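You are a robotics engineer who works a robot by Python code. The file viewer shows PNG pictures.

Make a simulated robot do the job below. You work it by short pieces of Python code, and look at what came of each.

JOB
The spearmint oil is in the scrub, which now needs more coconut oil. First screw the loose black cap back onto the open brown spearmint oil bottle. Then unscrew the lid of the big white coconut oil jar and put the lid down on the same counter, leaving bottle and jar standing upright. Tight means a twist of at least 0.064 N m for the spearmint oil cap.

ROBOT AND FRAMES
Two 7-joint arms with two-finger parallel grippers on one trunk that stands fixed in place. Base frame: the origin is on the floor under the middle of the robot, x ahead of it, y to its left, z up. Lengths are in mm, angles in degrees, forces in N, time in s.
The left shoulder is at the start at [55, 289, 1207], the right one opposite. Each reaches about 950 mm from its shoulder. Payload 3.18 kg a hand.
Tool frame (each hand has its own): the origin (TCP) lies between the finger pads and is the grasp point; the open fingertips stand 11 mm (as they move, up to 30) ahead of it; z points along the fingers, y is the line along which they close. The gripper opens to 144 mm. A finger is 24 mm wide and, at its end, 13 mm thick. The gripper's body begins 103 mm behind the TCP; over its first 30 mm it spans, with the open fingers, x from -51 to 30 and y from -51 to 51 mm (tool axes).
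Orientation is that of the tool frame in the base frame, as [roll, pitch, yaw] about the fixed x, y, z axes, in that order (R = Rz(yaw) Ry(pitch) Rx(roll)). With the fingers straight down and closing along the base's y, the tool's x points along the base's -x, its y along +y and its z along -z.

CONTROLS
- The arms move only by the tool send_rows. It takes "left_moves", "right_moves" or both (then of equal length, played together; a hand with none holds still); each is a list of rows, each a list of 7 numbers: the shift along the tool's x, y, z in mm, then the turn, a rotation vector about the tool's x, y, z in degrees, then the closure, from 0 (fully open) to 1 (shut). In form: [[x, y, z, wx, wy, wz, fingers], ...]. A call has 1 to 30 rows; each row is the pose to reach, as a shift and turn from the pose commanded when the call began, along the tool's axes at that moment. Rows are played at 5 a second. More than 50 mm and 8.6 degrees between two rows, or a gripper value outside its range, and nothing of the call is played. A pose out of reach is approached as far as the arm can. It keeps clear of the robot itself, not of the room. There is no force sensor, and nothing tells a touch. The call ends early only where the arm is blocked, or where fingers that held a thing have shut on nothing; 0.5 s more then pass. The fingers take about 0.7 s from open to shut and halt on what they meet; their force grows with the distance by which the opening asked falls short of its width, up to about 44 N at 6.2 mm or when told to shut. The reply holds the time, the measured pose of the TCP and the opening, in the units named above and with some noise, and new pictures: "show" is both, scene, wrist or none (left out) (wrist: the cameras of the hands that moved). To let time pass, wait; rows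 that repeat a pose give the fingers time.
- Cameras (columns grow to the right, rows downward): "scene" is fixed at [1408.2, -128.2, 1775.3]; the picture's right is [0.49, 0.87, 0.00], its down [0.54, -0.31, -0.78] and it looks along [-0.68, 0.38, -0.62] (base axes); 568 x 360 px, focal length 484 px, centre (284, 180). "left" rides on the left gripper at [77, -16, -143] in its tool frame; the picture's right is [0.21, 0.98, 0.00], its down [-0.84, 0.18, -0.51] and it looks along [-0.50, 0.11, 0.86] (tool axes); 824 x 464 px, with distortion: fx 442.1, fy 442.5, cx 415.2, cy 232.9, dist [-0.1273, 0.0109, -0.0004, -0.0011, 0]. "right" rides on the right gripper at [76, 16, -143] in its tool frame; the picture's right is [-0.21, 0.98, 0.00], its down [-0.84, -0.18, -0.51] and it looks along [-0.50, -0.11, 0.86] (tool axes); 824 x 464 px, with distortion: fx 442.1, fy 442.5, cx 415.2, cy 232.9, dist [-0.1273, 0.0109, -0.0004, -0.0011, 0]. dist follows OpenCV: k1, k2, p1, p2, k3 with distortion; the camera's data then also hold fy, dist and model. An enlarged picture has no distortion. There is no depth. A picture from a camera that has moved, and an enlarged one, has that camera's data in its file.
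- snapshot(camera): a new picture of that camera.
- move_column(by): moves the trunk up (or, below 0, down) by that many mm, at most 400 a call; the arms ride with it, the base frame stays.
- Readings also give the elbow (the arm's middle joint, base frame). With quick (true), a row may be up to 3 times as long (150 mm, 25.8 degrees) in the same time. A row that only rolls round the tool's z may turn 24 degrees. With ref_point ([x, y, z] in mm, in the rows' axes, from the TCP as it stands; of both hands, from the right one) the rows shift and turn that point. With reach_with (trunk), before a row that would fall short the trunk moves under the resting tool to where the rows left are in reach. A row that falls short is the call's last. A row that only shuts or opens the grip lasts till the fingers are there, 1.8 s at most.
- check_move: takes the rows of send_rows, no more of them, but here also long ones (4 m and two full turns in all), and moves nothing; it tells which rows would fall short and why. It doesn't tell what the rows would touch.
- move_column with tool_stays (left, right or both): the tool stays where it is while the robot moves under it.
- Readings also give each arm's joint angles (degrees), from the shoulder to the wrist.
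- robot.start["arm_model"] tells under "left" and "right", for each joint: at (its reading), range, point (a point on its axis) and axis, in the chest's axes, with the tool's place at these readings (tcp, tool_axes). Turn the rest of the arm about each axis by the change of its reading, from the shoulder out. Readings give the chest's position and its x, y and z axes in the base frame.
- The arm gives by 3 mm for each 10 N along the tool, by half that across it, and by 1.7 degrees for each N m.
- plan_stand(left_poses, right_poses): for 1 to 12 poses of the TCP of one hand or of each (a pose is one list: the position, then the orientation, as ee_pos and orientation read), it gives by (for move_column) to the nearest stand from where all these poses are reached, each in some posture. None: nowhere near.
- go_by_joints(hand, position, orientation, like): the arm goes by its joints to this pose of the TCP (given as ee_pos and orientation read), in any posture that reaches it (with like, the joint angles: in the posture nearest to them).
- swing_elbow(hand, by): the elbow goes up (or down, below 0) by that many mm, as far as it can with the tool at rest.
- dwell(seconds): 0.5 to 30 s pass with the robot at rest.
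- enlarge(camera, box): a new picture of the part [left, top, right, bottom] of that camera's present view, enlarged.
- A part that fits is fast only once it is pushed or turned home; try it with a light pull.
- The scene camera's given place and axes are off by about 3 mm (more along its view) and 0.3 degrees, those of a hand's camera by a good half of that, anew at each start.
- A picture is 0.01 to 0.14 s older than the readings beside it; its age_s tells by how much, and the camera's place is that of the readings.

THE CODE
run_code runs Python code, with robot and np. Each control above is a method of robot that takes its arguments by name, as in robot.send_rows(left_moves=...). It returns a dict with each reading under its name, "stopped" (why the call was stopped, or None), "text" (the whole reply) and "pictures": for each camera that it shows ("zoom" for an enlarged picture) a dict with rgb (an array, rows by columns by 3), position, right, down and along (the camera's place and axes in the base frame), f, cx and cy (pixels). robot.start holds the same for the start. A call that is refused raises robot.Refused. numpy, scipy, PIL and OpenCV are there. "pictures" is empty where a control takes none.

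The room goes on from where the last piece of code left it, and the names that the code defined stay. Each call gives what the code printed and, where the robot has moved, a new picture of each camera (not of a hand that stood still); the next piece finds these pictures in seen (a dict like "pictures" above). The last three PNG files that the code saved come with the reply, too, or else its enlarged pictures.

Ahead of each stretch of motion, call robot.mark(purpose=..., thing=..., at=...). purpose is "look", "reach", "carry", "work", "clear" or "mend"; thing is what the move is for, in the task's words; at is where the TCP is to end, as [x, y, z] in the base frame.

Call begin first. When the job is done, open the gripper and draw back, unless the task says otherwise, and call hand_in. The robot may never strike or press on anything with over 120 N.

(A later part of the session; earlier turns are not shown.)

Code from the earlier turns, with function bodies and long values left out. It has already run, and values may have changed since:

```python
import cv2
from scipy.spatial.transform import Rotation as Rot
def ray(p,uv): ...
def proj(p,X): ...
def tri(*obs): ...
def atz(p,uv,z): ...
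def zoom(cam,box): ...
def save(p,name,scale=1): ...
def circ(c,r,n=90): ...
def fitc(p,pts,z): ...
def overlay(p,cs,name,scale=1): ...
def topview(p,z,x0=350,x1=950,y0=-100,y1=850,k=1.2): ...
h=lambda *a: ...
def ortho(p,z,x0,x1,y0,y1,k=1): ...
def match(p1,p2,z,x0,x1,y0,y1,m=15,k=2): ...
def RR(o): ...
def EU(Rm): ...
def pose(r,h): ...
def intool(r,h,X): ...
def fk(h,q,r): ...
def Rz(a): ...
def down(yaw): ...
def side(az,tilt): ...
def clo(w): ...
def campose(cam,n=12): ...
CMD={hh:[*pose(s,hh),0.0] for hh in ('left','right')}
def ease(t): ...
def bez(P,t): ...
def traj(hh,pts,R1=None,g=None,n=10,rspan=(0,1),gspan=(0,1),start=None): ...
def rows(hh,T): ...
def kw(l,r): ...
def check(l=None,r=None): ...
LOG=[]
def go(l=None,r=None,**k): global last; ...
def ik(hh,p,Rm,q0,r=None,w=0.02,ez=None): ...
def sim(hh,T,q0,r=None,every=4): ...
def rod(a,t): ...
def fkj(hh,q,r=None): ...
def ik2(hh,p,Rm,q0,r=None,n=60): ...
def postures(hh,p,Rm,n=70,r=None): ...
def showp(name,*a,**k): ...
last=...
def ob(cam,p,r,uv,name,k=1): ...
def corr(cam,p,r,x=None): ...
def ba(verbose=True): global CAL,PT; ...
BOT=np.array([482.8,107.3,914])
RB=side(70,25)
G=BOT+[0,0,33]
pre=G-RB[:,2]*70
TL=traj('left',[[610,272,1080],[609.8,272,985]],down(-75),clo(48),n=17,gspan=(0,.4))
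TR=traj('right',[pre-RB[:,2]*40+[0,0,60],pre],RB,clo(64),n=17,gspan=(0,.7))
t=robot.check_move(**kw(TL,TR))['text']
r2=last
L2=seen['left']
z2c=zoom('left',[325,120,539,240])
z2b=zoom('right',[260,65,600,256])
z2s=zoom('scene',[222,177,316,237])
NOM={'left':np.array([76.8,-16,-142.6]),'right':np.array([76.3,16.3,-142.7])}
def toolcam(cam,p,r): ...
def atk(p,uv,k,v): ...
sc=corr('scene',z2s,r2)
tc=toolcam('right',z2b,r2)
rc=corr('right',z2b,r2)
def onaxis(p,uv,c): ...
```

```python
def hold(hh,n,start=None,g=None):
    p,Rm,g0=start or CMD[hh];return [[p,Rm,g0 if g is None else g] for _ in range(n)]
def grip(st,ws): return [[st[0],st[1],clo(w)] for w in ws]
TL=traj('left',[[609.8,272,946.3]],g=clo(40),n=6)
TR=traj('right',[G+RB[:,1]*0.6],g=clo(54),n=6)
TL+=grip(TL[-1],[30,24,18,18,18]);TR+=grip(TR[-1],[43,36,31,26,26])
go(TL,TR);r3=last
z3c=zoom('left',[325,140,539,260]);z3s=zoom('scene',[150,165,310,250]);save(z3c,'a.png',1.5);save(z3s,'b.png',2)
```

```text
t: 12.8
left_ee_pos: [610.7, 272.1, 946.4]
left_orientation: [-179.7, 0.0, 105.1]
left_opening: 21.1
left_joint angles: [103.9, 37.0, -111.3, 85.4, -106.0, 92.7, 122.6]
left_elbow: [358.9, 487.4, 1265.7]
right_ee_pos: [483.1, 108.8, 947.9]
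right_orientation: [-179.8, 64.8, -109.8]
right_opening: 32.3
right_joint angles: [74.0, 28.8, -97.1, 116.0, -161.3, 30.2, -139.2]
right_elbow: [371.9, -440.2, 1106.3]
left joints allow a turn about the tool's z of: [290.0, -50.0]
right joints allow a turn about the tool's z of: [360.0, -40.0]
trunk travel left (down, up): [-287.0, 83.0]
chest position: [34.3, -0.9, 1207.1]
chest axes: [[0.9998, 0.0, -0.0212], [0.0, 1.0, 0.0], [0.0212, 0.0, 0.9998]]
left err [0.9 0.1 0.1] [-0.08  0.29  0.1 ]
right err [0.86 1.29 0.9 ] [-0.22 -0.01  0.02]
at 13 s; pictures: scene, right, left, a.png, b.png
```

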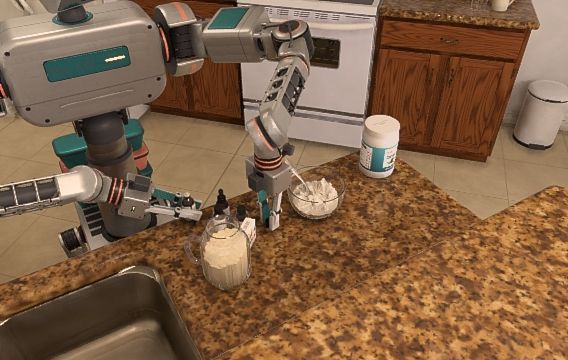

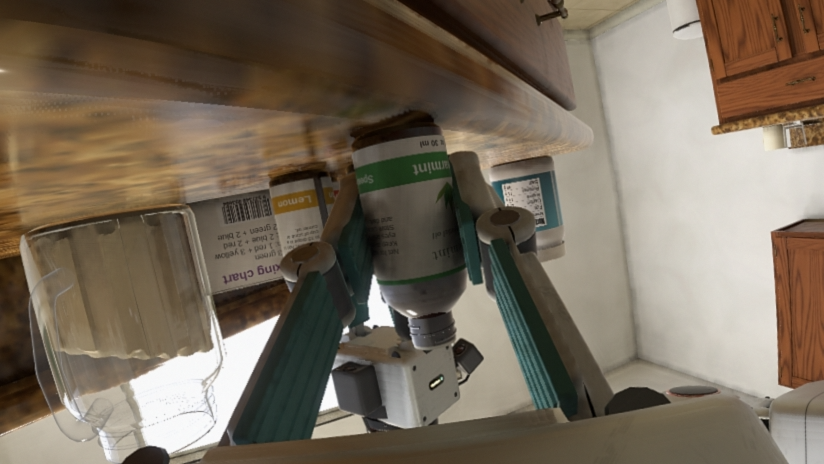

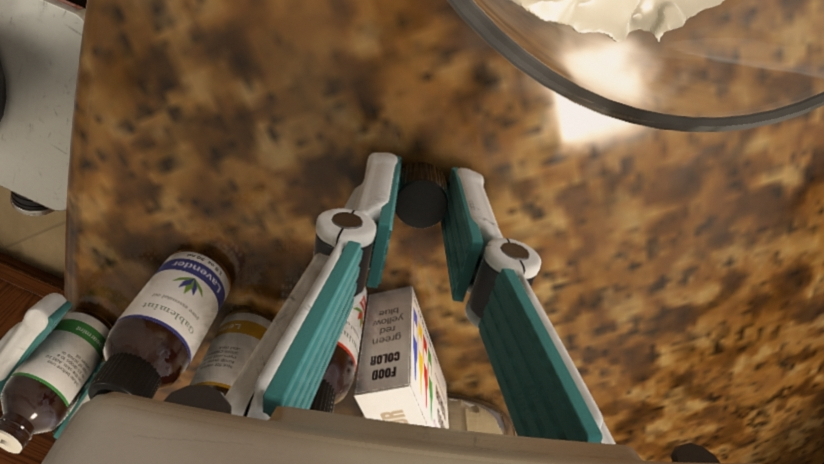

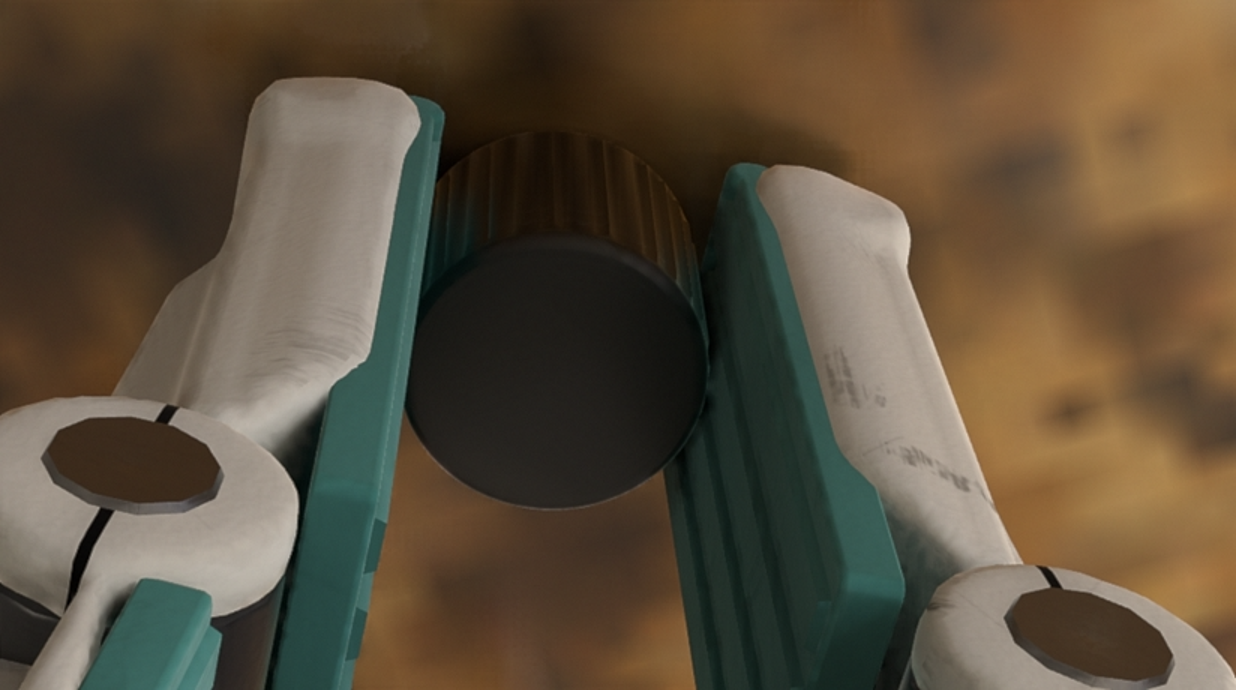

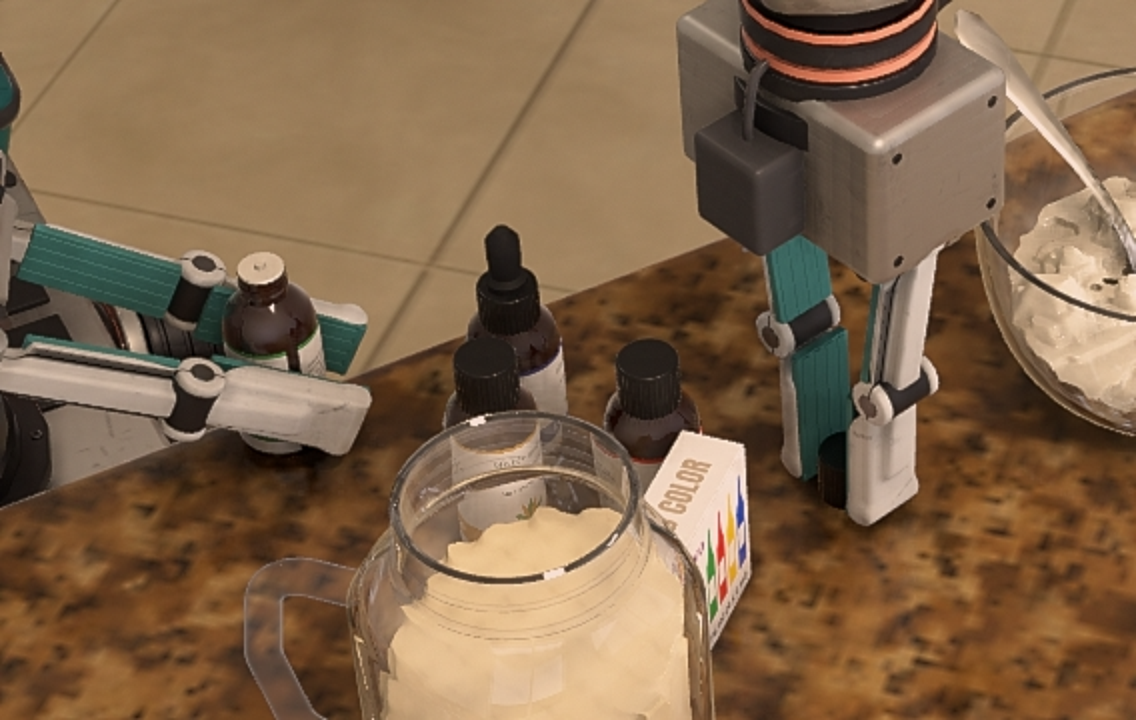

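```python
tc=toolcam('left',z3c,r3);print('cap in tool',atk(tc,np.array((556,370))/1.5,2,14.1))
z3b=zoom('right',[360,290,497,367]);save(z3b,'a.png')
def sim2(hh,T,q,every=0):
    q=np.array(q,float)
    for i,(p,Rm,g) in enumerate(T):
        q,e,el=ik2(hh,p,Rm,q,last)
        if every and i%every==0:print('  ',i,p.round(),q.round(),round(e,1),el.round())
    return q.round(),round(e,1),el.round()
for yaw in (-75,-65,-55):
    T=traj('left',[[610,274,1080],[600,262,1110],[490,115,1095],[481.5,107.7,1033]],down(yaw),n=15,rspan=(.3,1))
    print(yaw,sim2('left',T,last['left_joint angles'],every=1 if yaw==-75 else 0),robot.check_move(**kw(T,None))['text'])
```

```text
cap in tool [-0.03  0.12 14.1 ]
   0 [610. 272. 953.] [ 105.   37. -111.   86. -106.   93.  122.] 0.0 [ 356.  485. 1267.]
   1 [610. 272. 971.] [ 106.   37. -111.   86. -105.   95.  121.] 0.0 [ 354.  485. 1277.]
   2 [609. 271. 995.] [ 109.   37. -111.   86. -105.   98.  120.] 0.0 [ 351.  484. 1290.]
   3 [ 606.  269. 1022.] [ 112.   37. -111.   86. -104.  100.  119.] 0.0 [ 348.  483. 1304.]
   4 [ 601.  262. 1047.] [ 114.   36. -111.   86. -103.  103.  118.] 0.0 [ 345.  480. 1317.]
   5 [ 591.  249. 1067.] [ 116.   36. -110.   87. -103.  105.  120.] 0.0 [ 342.  477. 1328.]
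   6 [ 577.  231. 1080.] [ 117.   35. -109.   90. -102.  106.  122.] 0.0 [ 342.  472. 1336.]
   7 [ 559.  207. 1086.] [ 118.   34. -107.   93. -102.  106.  127.] 0.0 [ 343.  466. 1341.]
   8 [ 538.  180. 1085.] [ 117.   33. -106.   97. -101.  105.  132.] 0.0 [ 348.  458. 1342.]
   9 [ 519.  154. 1078.] [ 117.   31. -104.  100. -101.  104.  138.] 0.0 [ 354.  448. 1341.]
   10 [ 502.  133. 1068.] [ 115.   29. -103.  103. -102.  103.  143.] 0.0 [ 361.  439. 1336.]
   11 [ 491.  119. 1056.] [ 114.   28. -102.  104. -102.  101.  147.] 0.0 [ 366.  431. 1331.]
   12 [ 484.  111. 1044.] [ 113.   27. -102.  106. -103.  100.  149.] 0.0 [ 371.  427. 1325.]
   13 [ 482.  108. 1036.] [ 112.   27. -102.  106. -103.   99.  151.] 0.0 [ 373.  426. 1321.]
   14 [ 482.  108. 1033.] [ 112.   27. -102.  106. -104.   99.  151.] 0.0 [ 373.  425. 1319.]
-75 (array([ 112.,   27., -102.,  106., -104.,   99.,  151.]), np.float64(0.0), array([ 373.,  425., 1319.])) every row is in reach
-65 (array([ 111.,   27., -102.,  106., -104.,  100.,  161.]), np.float64(0.0), array([ 374.,  426., 1317.])) every row is in reach
-55 (array([ 111.,   27., -101.,  106., -105.,  100.,  171.]), np.float64(0.0), array([ 375.,  426., 1315.])) every row is in reach
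at 13 s; pictures: scene, a.png
```

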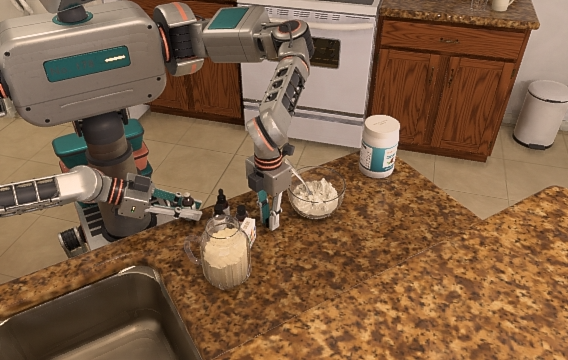

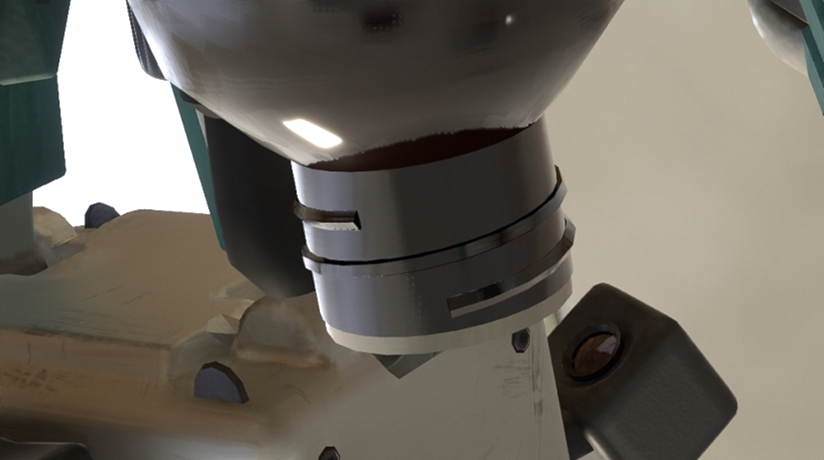

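```python
robot.mark(purpose='carry',thing='loose black cap',at=[482,107,1016])
T=traj('left',[[610,274,1080],[600,262,1110],[490,115,1095],[481.5,107.7,1032]],down(-64),n=15,rspan=(.3,1))
go(T);r4=last
z4r=zoom('right',[330,300,550,424]);z4s=zoom('scene',[142,165,236,225]);z4l=zoom('left',[325,140,539,260])
save(z4r,'a.png',1.5);save(z4s,'b.png',2);save(z4l,'c.png',1.5)
```

```text
t: 16.3
left_ee_pos: [482.6, 107.6, 1032.1]
left_orientation: [-179.9, -0.1, 116.0]
left_opening: 21.1
left_joint angles: [111.2, 26.8, -101.9, 106.1, -104.0, 99.5, 161.8]
left_elbow: [375.3, 425.1, 1315.4]
right_ee_pos: [483.1, 108.8, 947.9]
right_orientation: [-179.7, 64.8, -110.0]
right_opening: 32.3
right_joint angles: [74.0, 28.9, -97.0, 116.1, -161.3, 30.2, -139.2]
right_elbow: [373.5, -436.0, 1106.0]
left joints allow a turn about the tool's z of: [330.0, -10.0]
trunk travel left (down, up): [-287.0, 83.0]
chest position: [34.3, -0.9, 1206.7]
chest axes: [[0.9998, 0.0, -0.0216], [0.0, 1.0, 0.0], [0.0216, 0.0, 0.9998]]
left err [ 1.1 -0.1  0.1] [0.05 0.13 0.  ]
right err [0.86 1.29 0.9 ] [-0.23 -0.05 -0.27]
at 16 s; pictures: scene, left, a.png, b.png, c.png
```

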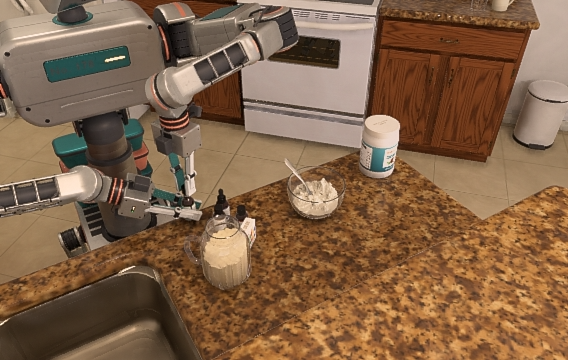

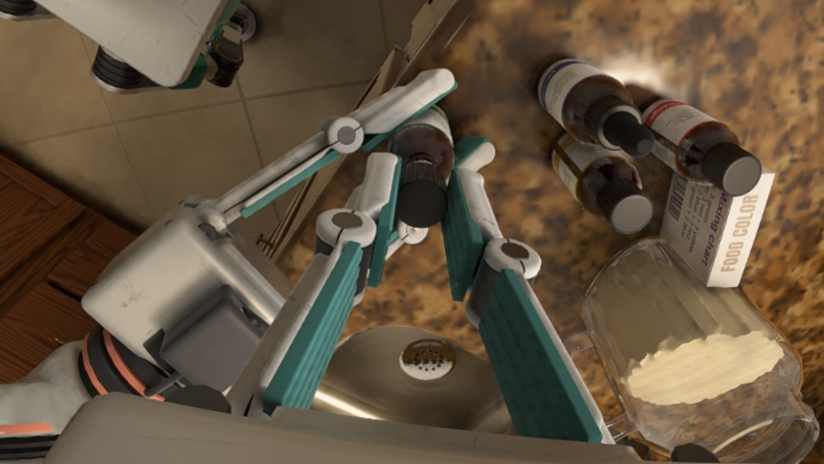

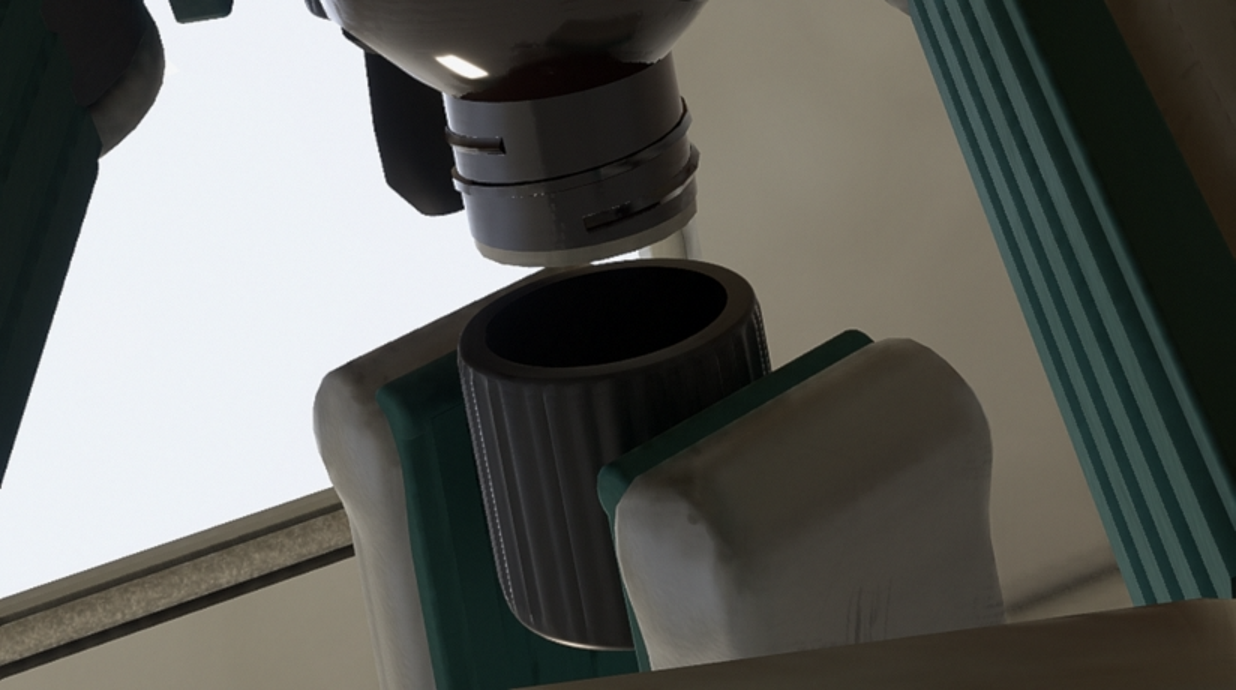

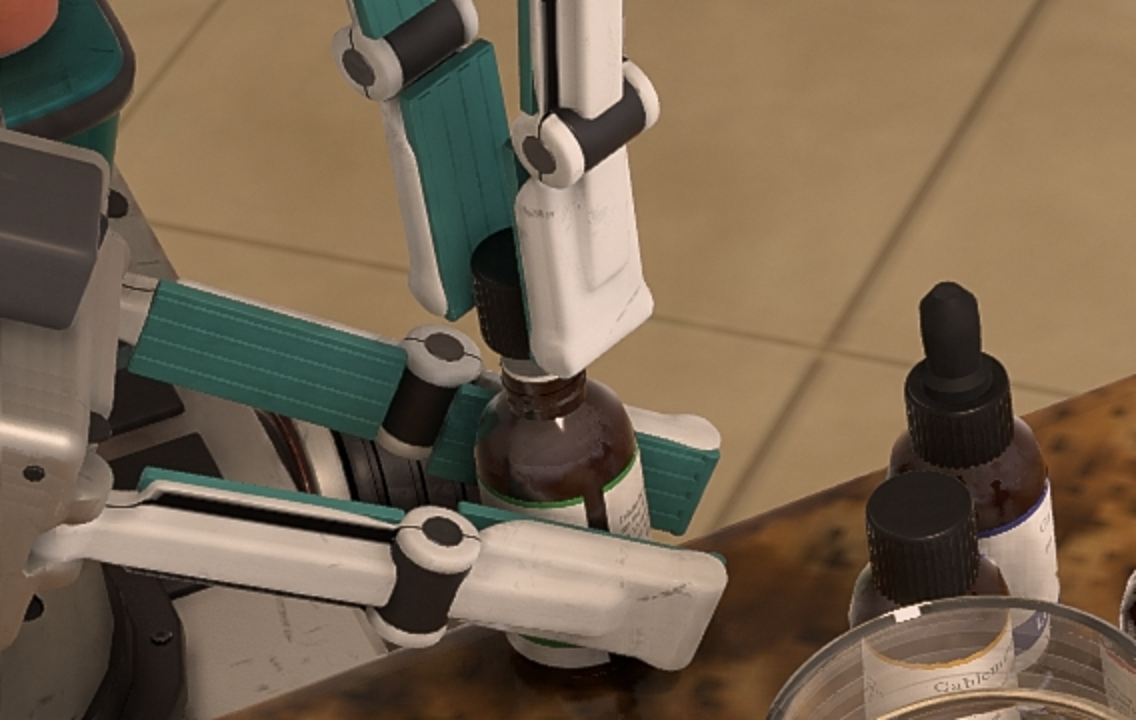

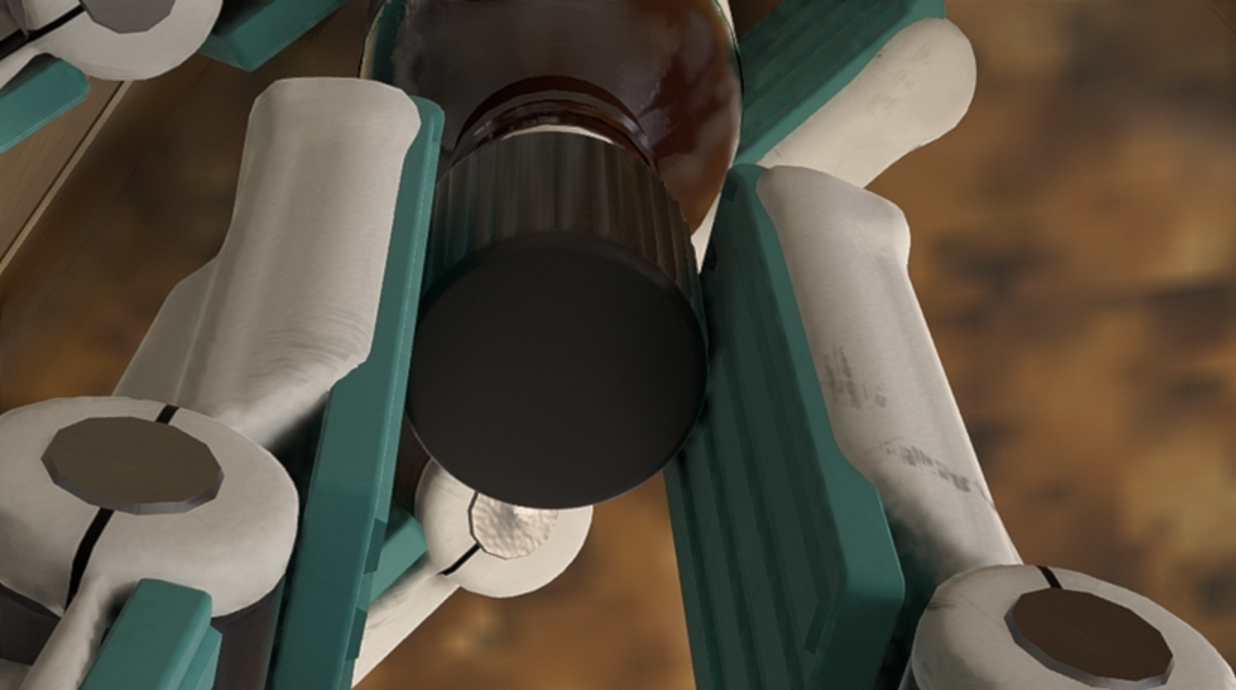

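```python
rc=corr('right',z4r,r4);lc=corr('left',z4l,r4);sc=corr('scene',z4s,r4);C0=[482.5,107.5]
for n,uv in (('neck',(476,244)),('neck',(696,206)),('neck base',(443,97)),('neck base',(671,55)),('cap in',(485,338)),('cap in',(727,296)),('cap out',(458,352)),('cap out',(759,298))):print('R',n,onaxis(rc,np.array(uv)/1.5,C0))
for n,uv in (('neck',(500,362)),('neck',(586,372)),('cap',(481,328)),('cap top',(470,268))):print('S',n,onaxis(sc,np.array(uv)/2,C0))
print('S before',onaxis(corr('scene',z3s,r3),np.array((261.5,268))/2,C0))
tc=toolcam('left',z4l,r4)
for uv in ((505,137),(530,127),(555,125),(585,129),(615,143)):
    X=atk(tc,np.array(uv)/1.5,2,39.8);print('L neck rim',X,np.linalg.norm(X[:2]))
for uv in ((440,178),(490,143),(555,130),(620,147),(680,210)):
    X=atk(tc,np.array(uv)/1.5,2,32.2);print('L cap rim',X,np.linalg.norm(X[:2]))
```

```text
R neck (np.float64(-8.1), np.float64(991.5))
R neck (np.float64(7.8), np.float64(991.8))
R neck base (np.float64(-8.4), np.float64(980.6))
R neck base (np.float64(8.0), np.float64(980.7))
R cap in (np.float64(-8.8), np.float64(998.3))
R cap in (np.float64(8.7), np.float64(998.7))
R cap out (np.float64(-10.8), np.float64(999.0))
R cap out (np.float64(11.0), np.float64(999.2))
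S neck (np.float64(8.7), np.float64(991.9))
S neck (np.float64(-8.3), np.float64(985.5))
S cap (np.float64(11.3), np.float64(1001.7))
S cap top (np.float64(11.4), np.float64(1017.8))
S before (np.float64(0.0), np.float64(992.1))
L neck rim [ 6.36 -5.2  39.8 ] 8.215900781258854
L neck rim [ 7.56 -3.49 39.8 ] 8.322863920976765
L neck rim [ 8.11 -1.65 39.8 ] 8.278298358450506
L neck rim [ 8.27  0.67 39.8 ] 8.29987584204672
L neck rim [ 7.64  3.17 39.8 ] 8.273963843122415
L cap rim [ 5.11 -9.81 32.2 ] 11.065361906616072
L cap rim [ 8.58 -6.74 32.2 ] 10.913488582310867
L cap rim [10.57 -2.27 32.2 ] 10.811062461515972
L cap rim [10.27  2.7  32.2 ] 10.618123728291181
L cap rim [ 6.33  8.22 32.2 ] 10.374036178927035
at 16 s; pictures: none, as the robot has not moved
```

```python
T=traj('left',[[481.6,108.0,1024],[481.6,108.0,1015.5]],n=6)
go(T);r5=last
def views():
    a=zoom('right',[330,280,550,404]);b=zoom('scene',[142,165,236,225]);c=zoom('left',[325,140,539,260])
    save(a,'a.png',1.5);save(b,'b.png',1.5);save(c,'c.png',1.5);return a,b,c
v5=views()
```

```text
t: 18.0
left_ee_pos: [482.0, 107.5, 1015.0]
left_orientation: [-180.0, -0.1, 116.0]
left_opening: 21.1
left_joint angles: [109.7, 26.9, -102.5, 106.8, -105.3, 98.1, 163.1]
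left_elbow: [379.2, 429.3, 1305.6]
right_ee_pos: [482.8, 108.8, 947.9]
right_orientation: [-179.8, 64.8, -109.8]
right_opening: 32.3
right_joint angles: [74.0, 28.8, -97.1, 116.1, -161.3, 30.3, -139.2]
right_elbow: [372.7, -437.6, 1104.2]
left joints allow a turn about the tool's z of: [330.0, -10.0]
trunk travel left (down, up): [-287.0, 83.0]
chest position: [34.2, -0.9, 1206.7]
chest axes: [[0.9998, 0.0, -0.0214], [0.0, 1.0, 0.0], [0.0214, 0.0, 0.9998]]
left err [ 0.4 -0.5 -0.5] [ 0.09  0.04 -0.  ]
right err [0.56 1.29 0.9 ] [-0.22 -0.01  0.02]
at 18 s; pictures: scene, left, a.png, b.png, c.png
```

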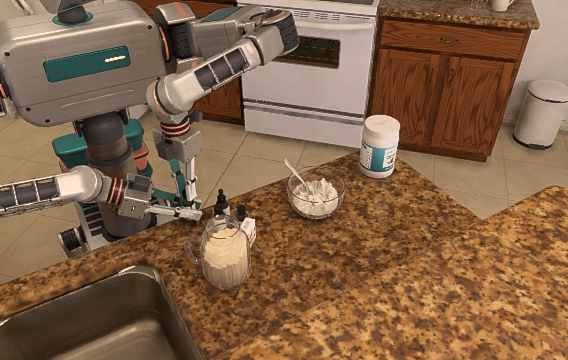

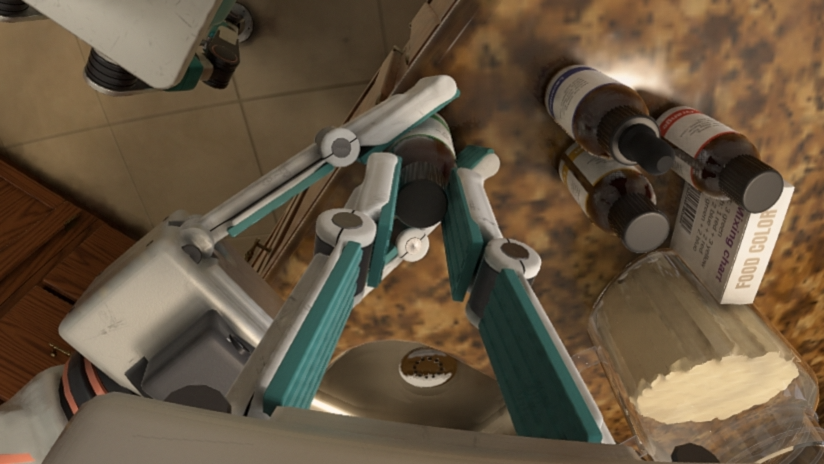

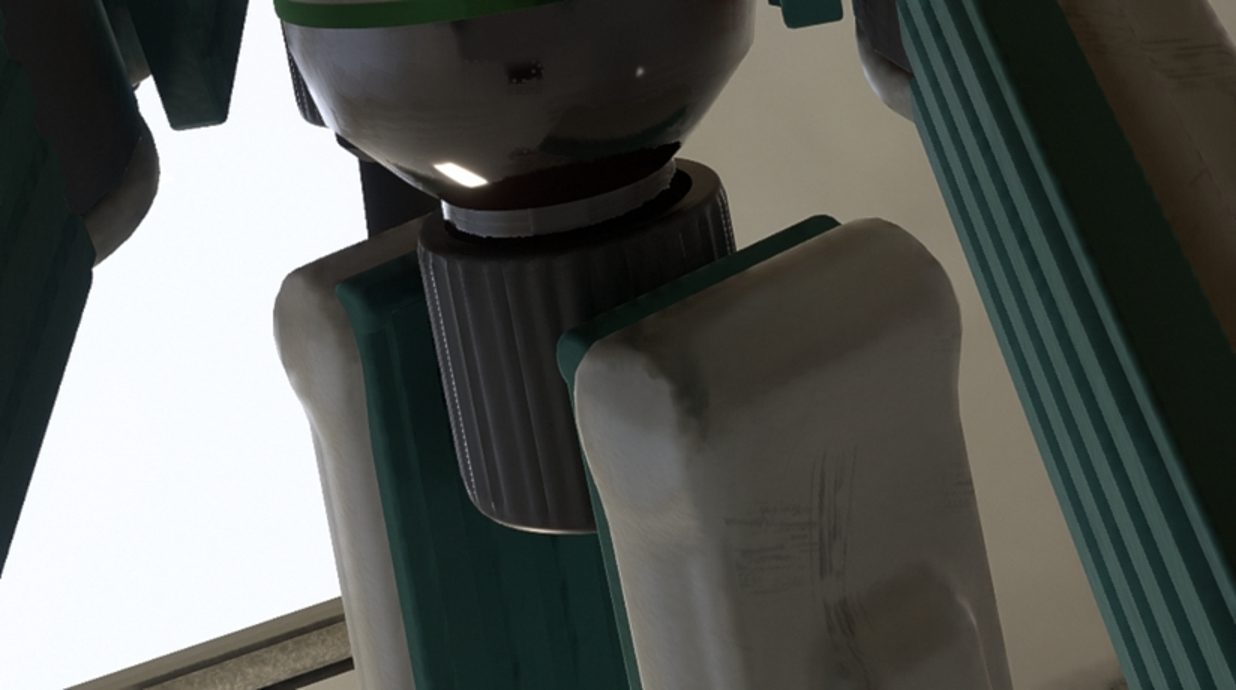

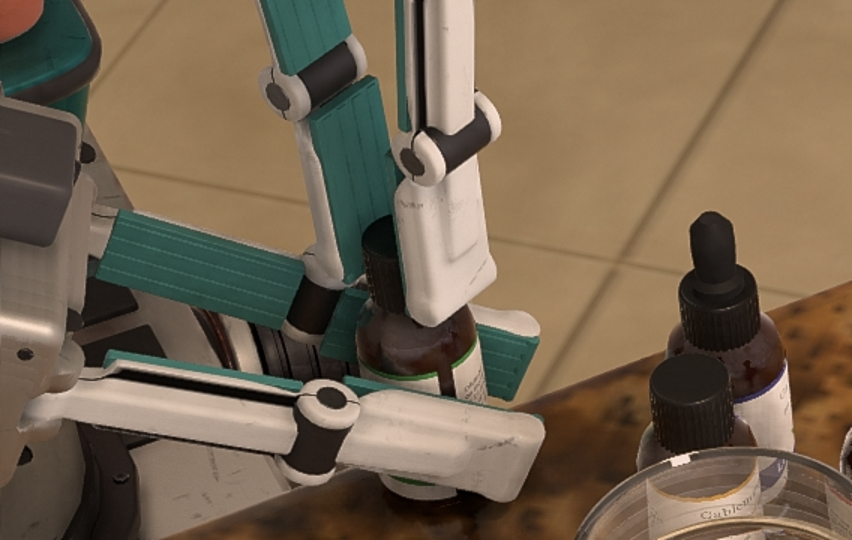

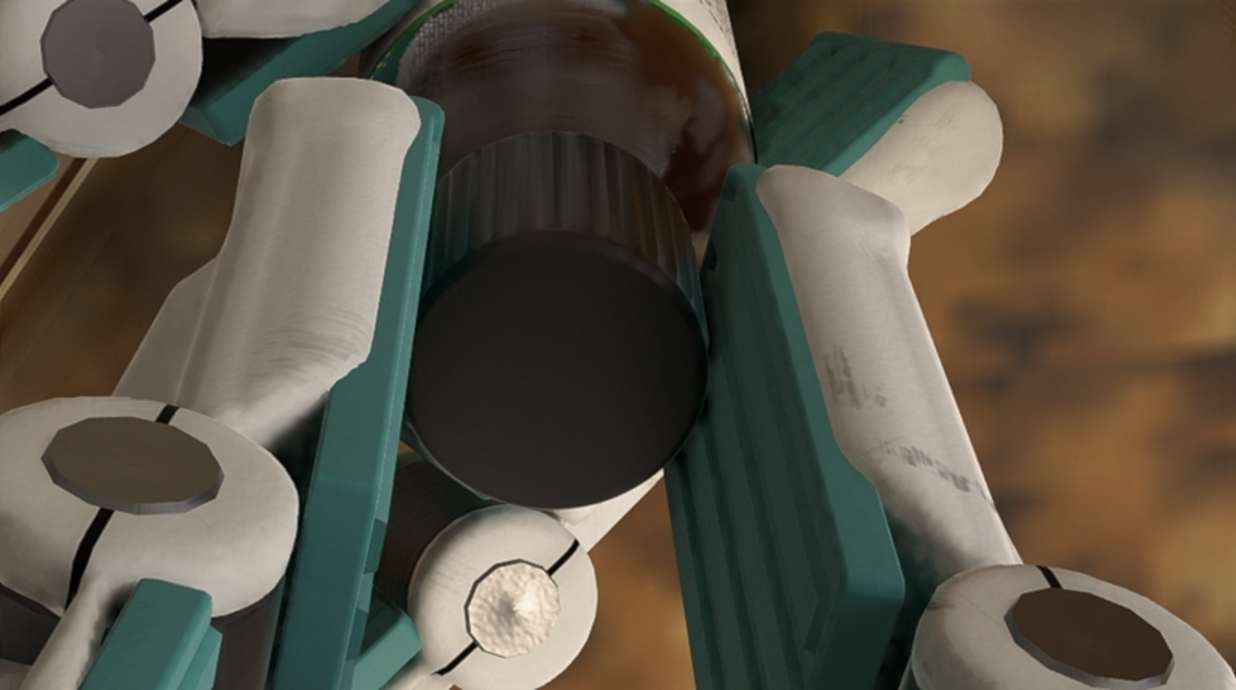

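```python
def twist(hh,ang,dp,n,g=None,lead=None):
    # roll about the tool's z by ang, with a base-frame shift dp
    global last
    p0,R0,g0=CMD[hh];g=g0 if g is None else g;dp=np.array(dp,float);lead=np.zeros(3) if lead is None else np.array(lead,float)
    v=np.ones(n);v[0]=v[-1]=.4
    if n>5:v[1]=v[-2]=.8
    u=np.cumsum(v)/v.sum()
    rw=[[*map(float,R0.T@(dp*t+lead)),0.,0.,float(ang*t),float(g)] for t in u]
    last=robot.send_rows(**{hh+'_moves':rw});LOG.append(last);CMD[hh]=[p0+dp+lead,R0@Rz(ang),g];print(last['text'])
    for k in CMD:
        p,Rm=pose(last,k);print(k,'err',p-CMD[k][0],Rot.from_matrix(Rm@CMD[k][1].T).as_rotvec(degrees=True))
    return last
R5=robot.snapshot(camera='right')['pictures']['right']
robot.mark(purpose='work',thing='spearmint oil cap',at=[482,107,1011])
r6=twist('left',325,[0,0,-2.7],19,lead=[.3,0,-1.5]);v6=views()
```

```text
t: 22.3
left_ee_pos: [481.3, 107.9, 1012.0]
left_orientation: [-179.9, 0.1, 151.1]
left_opening: 21.1
left_joint angles: [118.2, 24.4, -113.4, 107.1, -94.3, 86.3, -159.6]
left_elbow: [364.3, 415.4, 1352.0]
right_ee_pos: [482.7, 109.0, 947.9]
right_orientation: [-179.5, 64.7, -109.5]
right_opening: 32.3
right_joint angles: [74.1, 28.8, -97.1, 116.2, -161.4, 30.5, -139.2]
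right_elbow: [371.6, -436.6, 1107.0]
left joints allow a turn about the tool's z of: [10.0, -330.0]
trunk travel left (down, up): [-287.0, 83.0]
chest position: [34.4, -0.9, 1206.5]
chest axes: [[0.9998, 0.0, -0.0218], [0.0, 1.0, 0.0], [0.0218, 0.0, 0.9998]]
left err [-0.6 -0.1  0.7] [-0.14 -0.04  0.1 ]
right err [0.46 1.49 0.9 ] [-0.35 -0.1   0.05]
at 22 s; pictures: scene, left, a.png, b.png, c.png
```

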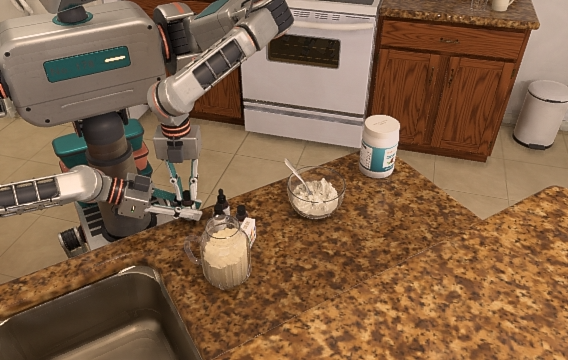

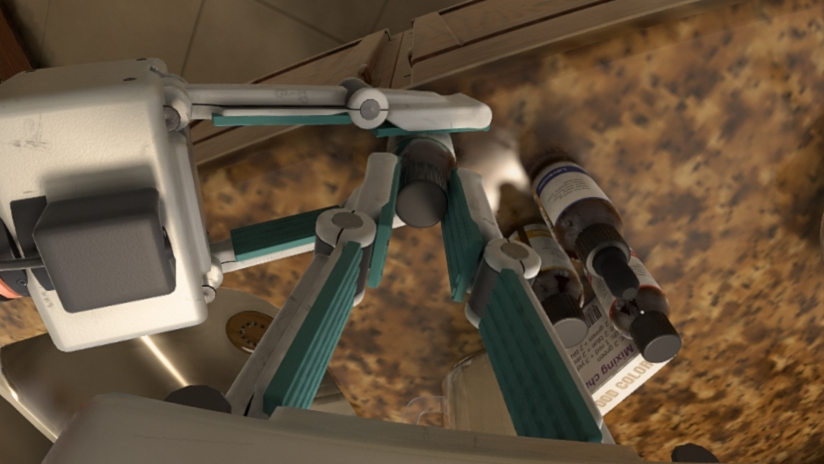

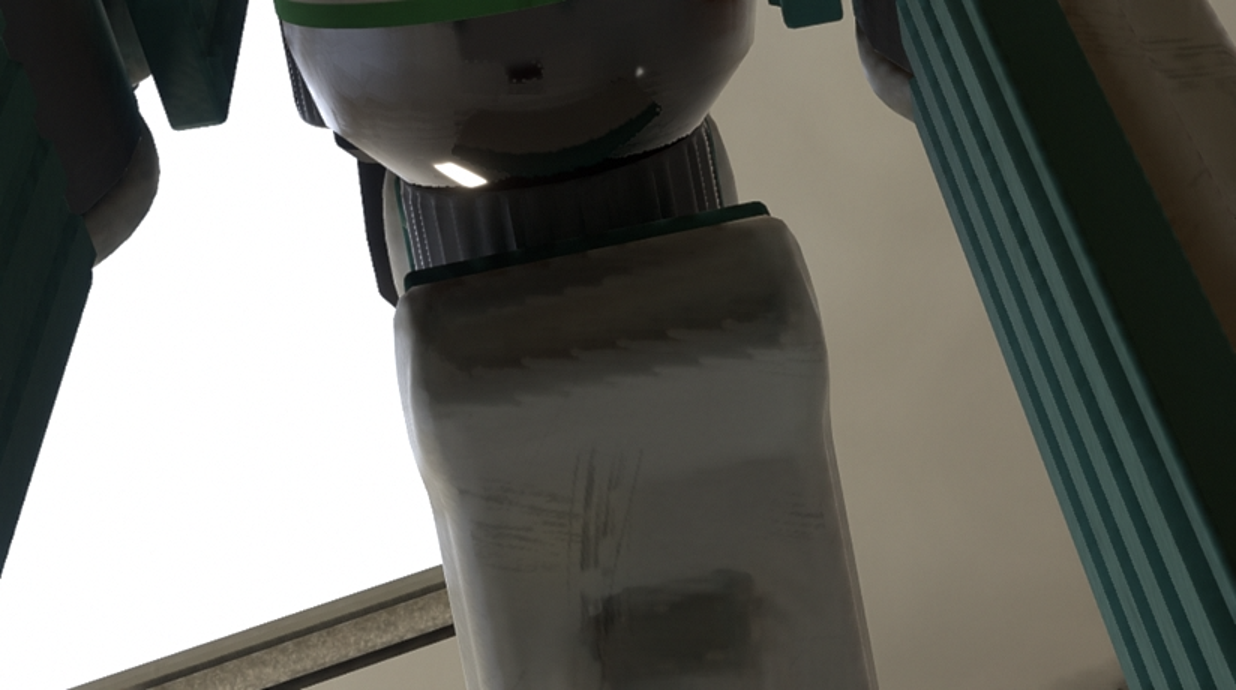

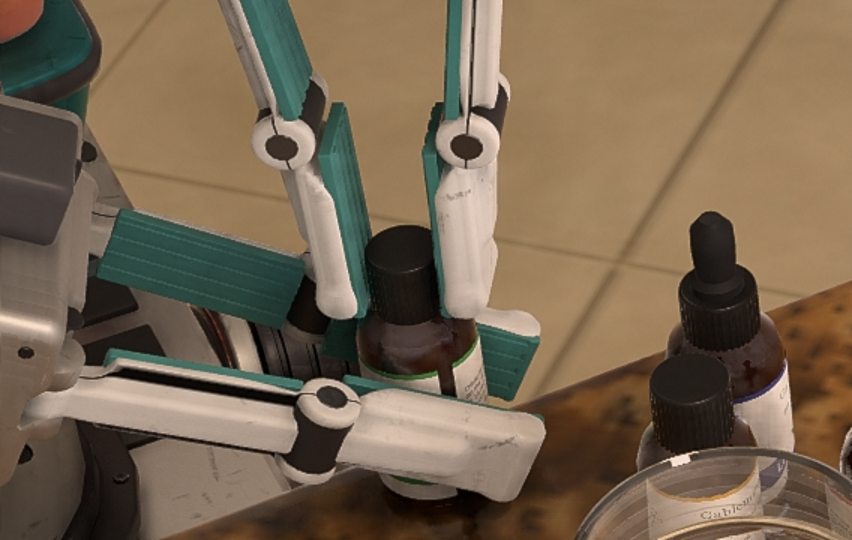

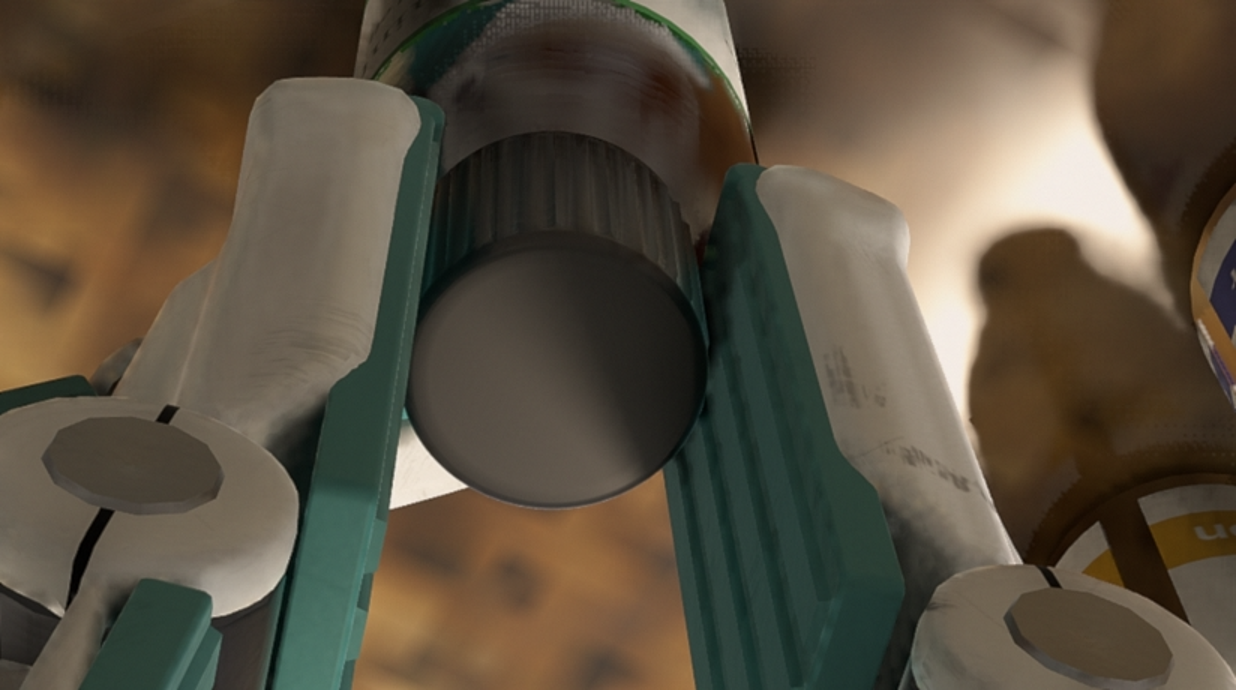

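```python
def ribs(p,r):
    tc=toolcam('left',p,r);a=np.radians(np.arange(-75,55,.125));z=np.arange(34,12,-.125);A,Z=np.meshgrid(a,z)
    q=proj(tc,np.stack([10.75*np.cos(A).ravel(),10.75*np.sin(A).ravel(),Z.ravel()],1)).astype(np.float32)-.5
    im=cv2.remap(p['rgb'],q[:,0].reshape(A.shape),q[:,1].reshape(A.shape),cv2.INTER_CUBIC).mean(2)
    m=im[30:140];return np.clip((im-m.mean())/m.std()*50+128,0,255).astype(np.uint8)
save(np.vstack([ribs(z3c,r3),ribs(z4l,r4),ribs(v5[2],r5),ribs(v6[2],r6)]),'a.png')
print(onaxis(corr('scene',v6[1],r6),np.array((402,248))/1.5,C0))
```

```text
(np.float64(0.4), np.float64(998.6))
at 22 s; pictures: a.png
```

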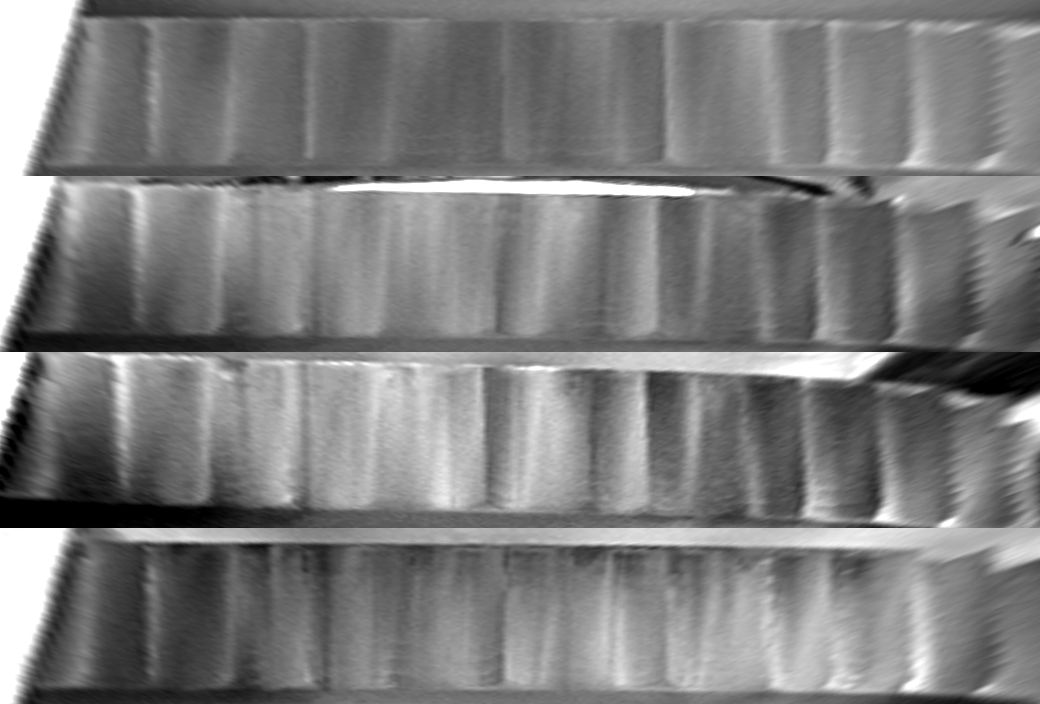

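```python
def restroke(hh,back,fwd,wopen,wshut,dz,nb,nf,dp0=(0,0,0)):
    global last
    p0,R0,g0=CMD[hh];dp0=np.array(dp0,float)
    def prof(n):
        v=np.ones(n);v[0]=v[-1]=.5;return np.cumsum(v)/v.sum()
    row=lambda d,a,w:[*map(float,R0.T@np.array(d,float)),0.,0.,float(a),clo(w)]
    rw=[row([0,0,0],0,wopen)]+[row(dp0*t,back*t,wopen) for t in prof(nb)]+[row(dp0,back,wshut)]*2+[row(dp0+[0,0,dz*t],back+fwd*t,wshut) for t in prof(nf)]
    last=robot.send_rows(**{hh+'_moves':rw});LOG.append(last);CMD[hh]=[p0+dp0+[0,0,dz],R0@Rz(back+fwd),clo(wshut)];print(last['text'])
    for k in CMD:
        p,Rm=pose(last,k);print(k,'err',p-CMD[k][0],Rot.from_matrix(Rm@CMD[k][1].T).as_rotvec(degrees=True))
    return last
TC0={'left':toolcam('left',z3c,r3),'right':toolcam('right',z2b,r2)}
def toolcam(cam,p,r=None):
    q=dict(p)
    for k in('position','right','down','along'):q[k]=TC0[cam][k]
    return q
r7=restroke('left',-250,125,31,18,-.6,12,8,dp0=(0,0,.3));v7=views()
save(np.vstack([ribs(z3c,r3),ribs(v5[2],r5),ribs(v6[2],r6),ribs(v7[2],r7)]),'c.png')
```

```text
t: 28.6
left_ee_pos: [481.7, 108.2, 1011.5]
left_orientation: [-179.9, -0.2, -84.1]
left_opening: 21.1
left_joint angles: [116.3, 25.2, -111.2, 107.2, -96.8, 88.5, -34.9]
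left_elbow: [370.4, 418.0, 1340.1]
right_ee_pos: [482.9, 109.3, 947.9]
right_orientation: [-179.3, 64.7, -109.5]
right_opening: 32.3
right_joint angles: [74.0, 28.7, -96.9, 116.3, -161.7, 31.0, -139.2]
right_elbow: [374.5, -437.0, 1104.0]
left joints allow a turn about the tool's z of: [130.0, -210.0]
trunk travel left (down, up): [-287.0, 83.0]
chest position: [35.3, -0.5, 1207.8]
chest axes: [[0.9998, 0.0, -0.0222], [0.0, 1.0, 0.0], [0.0222, 0.0, 0.9998]]
left err [-0.2  0.2  0.5] [-0.19 -0.12 -0.1 ]
right err [0.66 1.79 0.9 ] [-0.38 -0.18 -0.13]
at 29 s; pictures: scene, left, a.png, b.png, c.png
```

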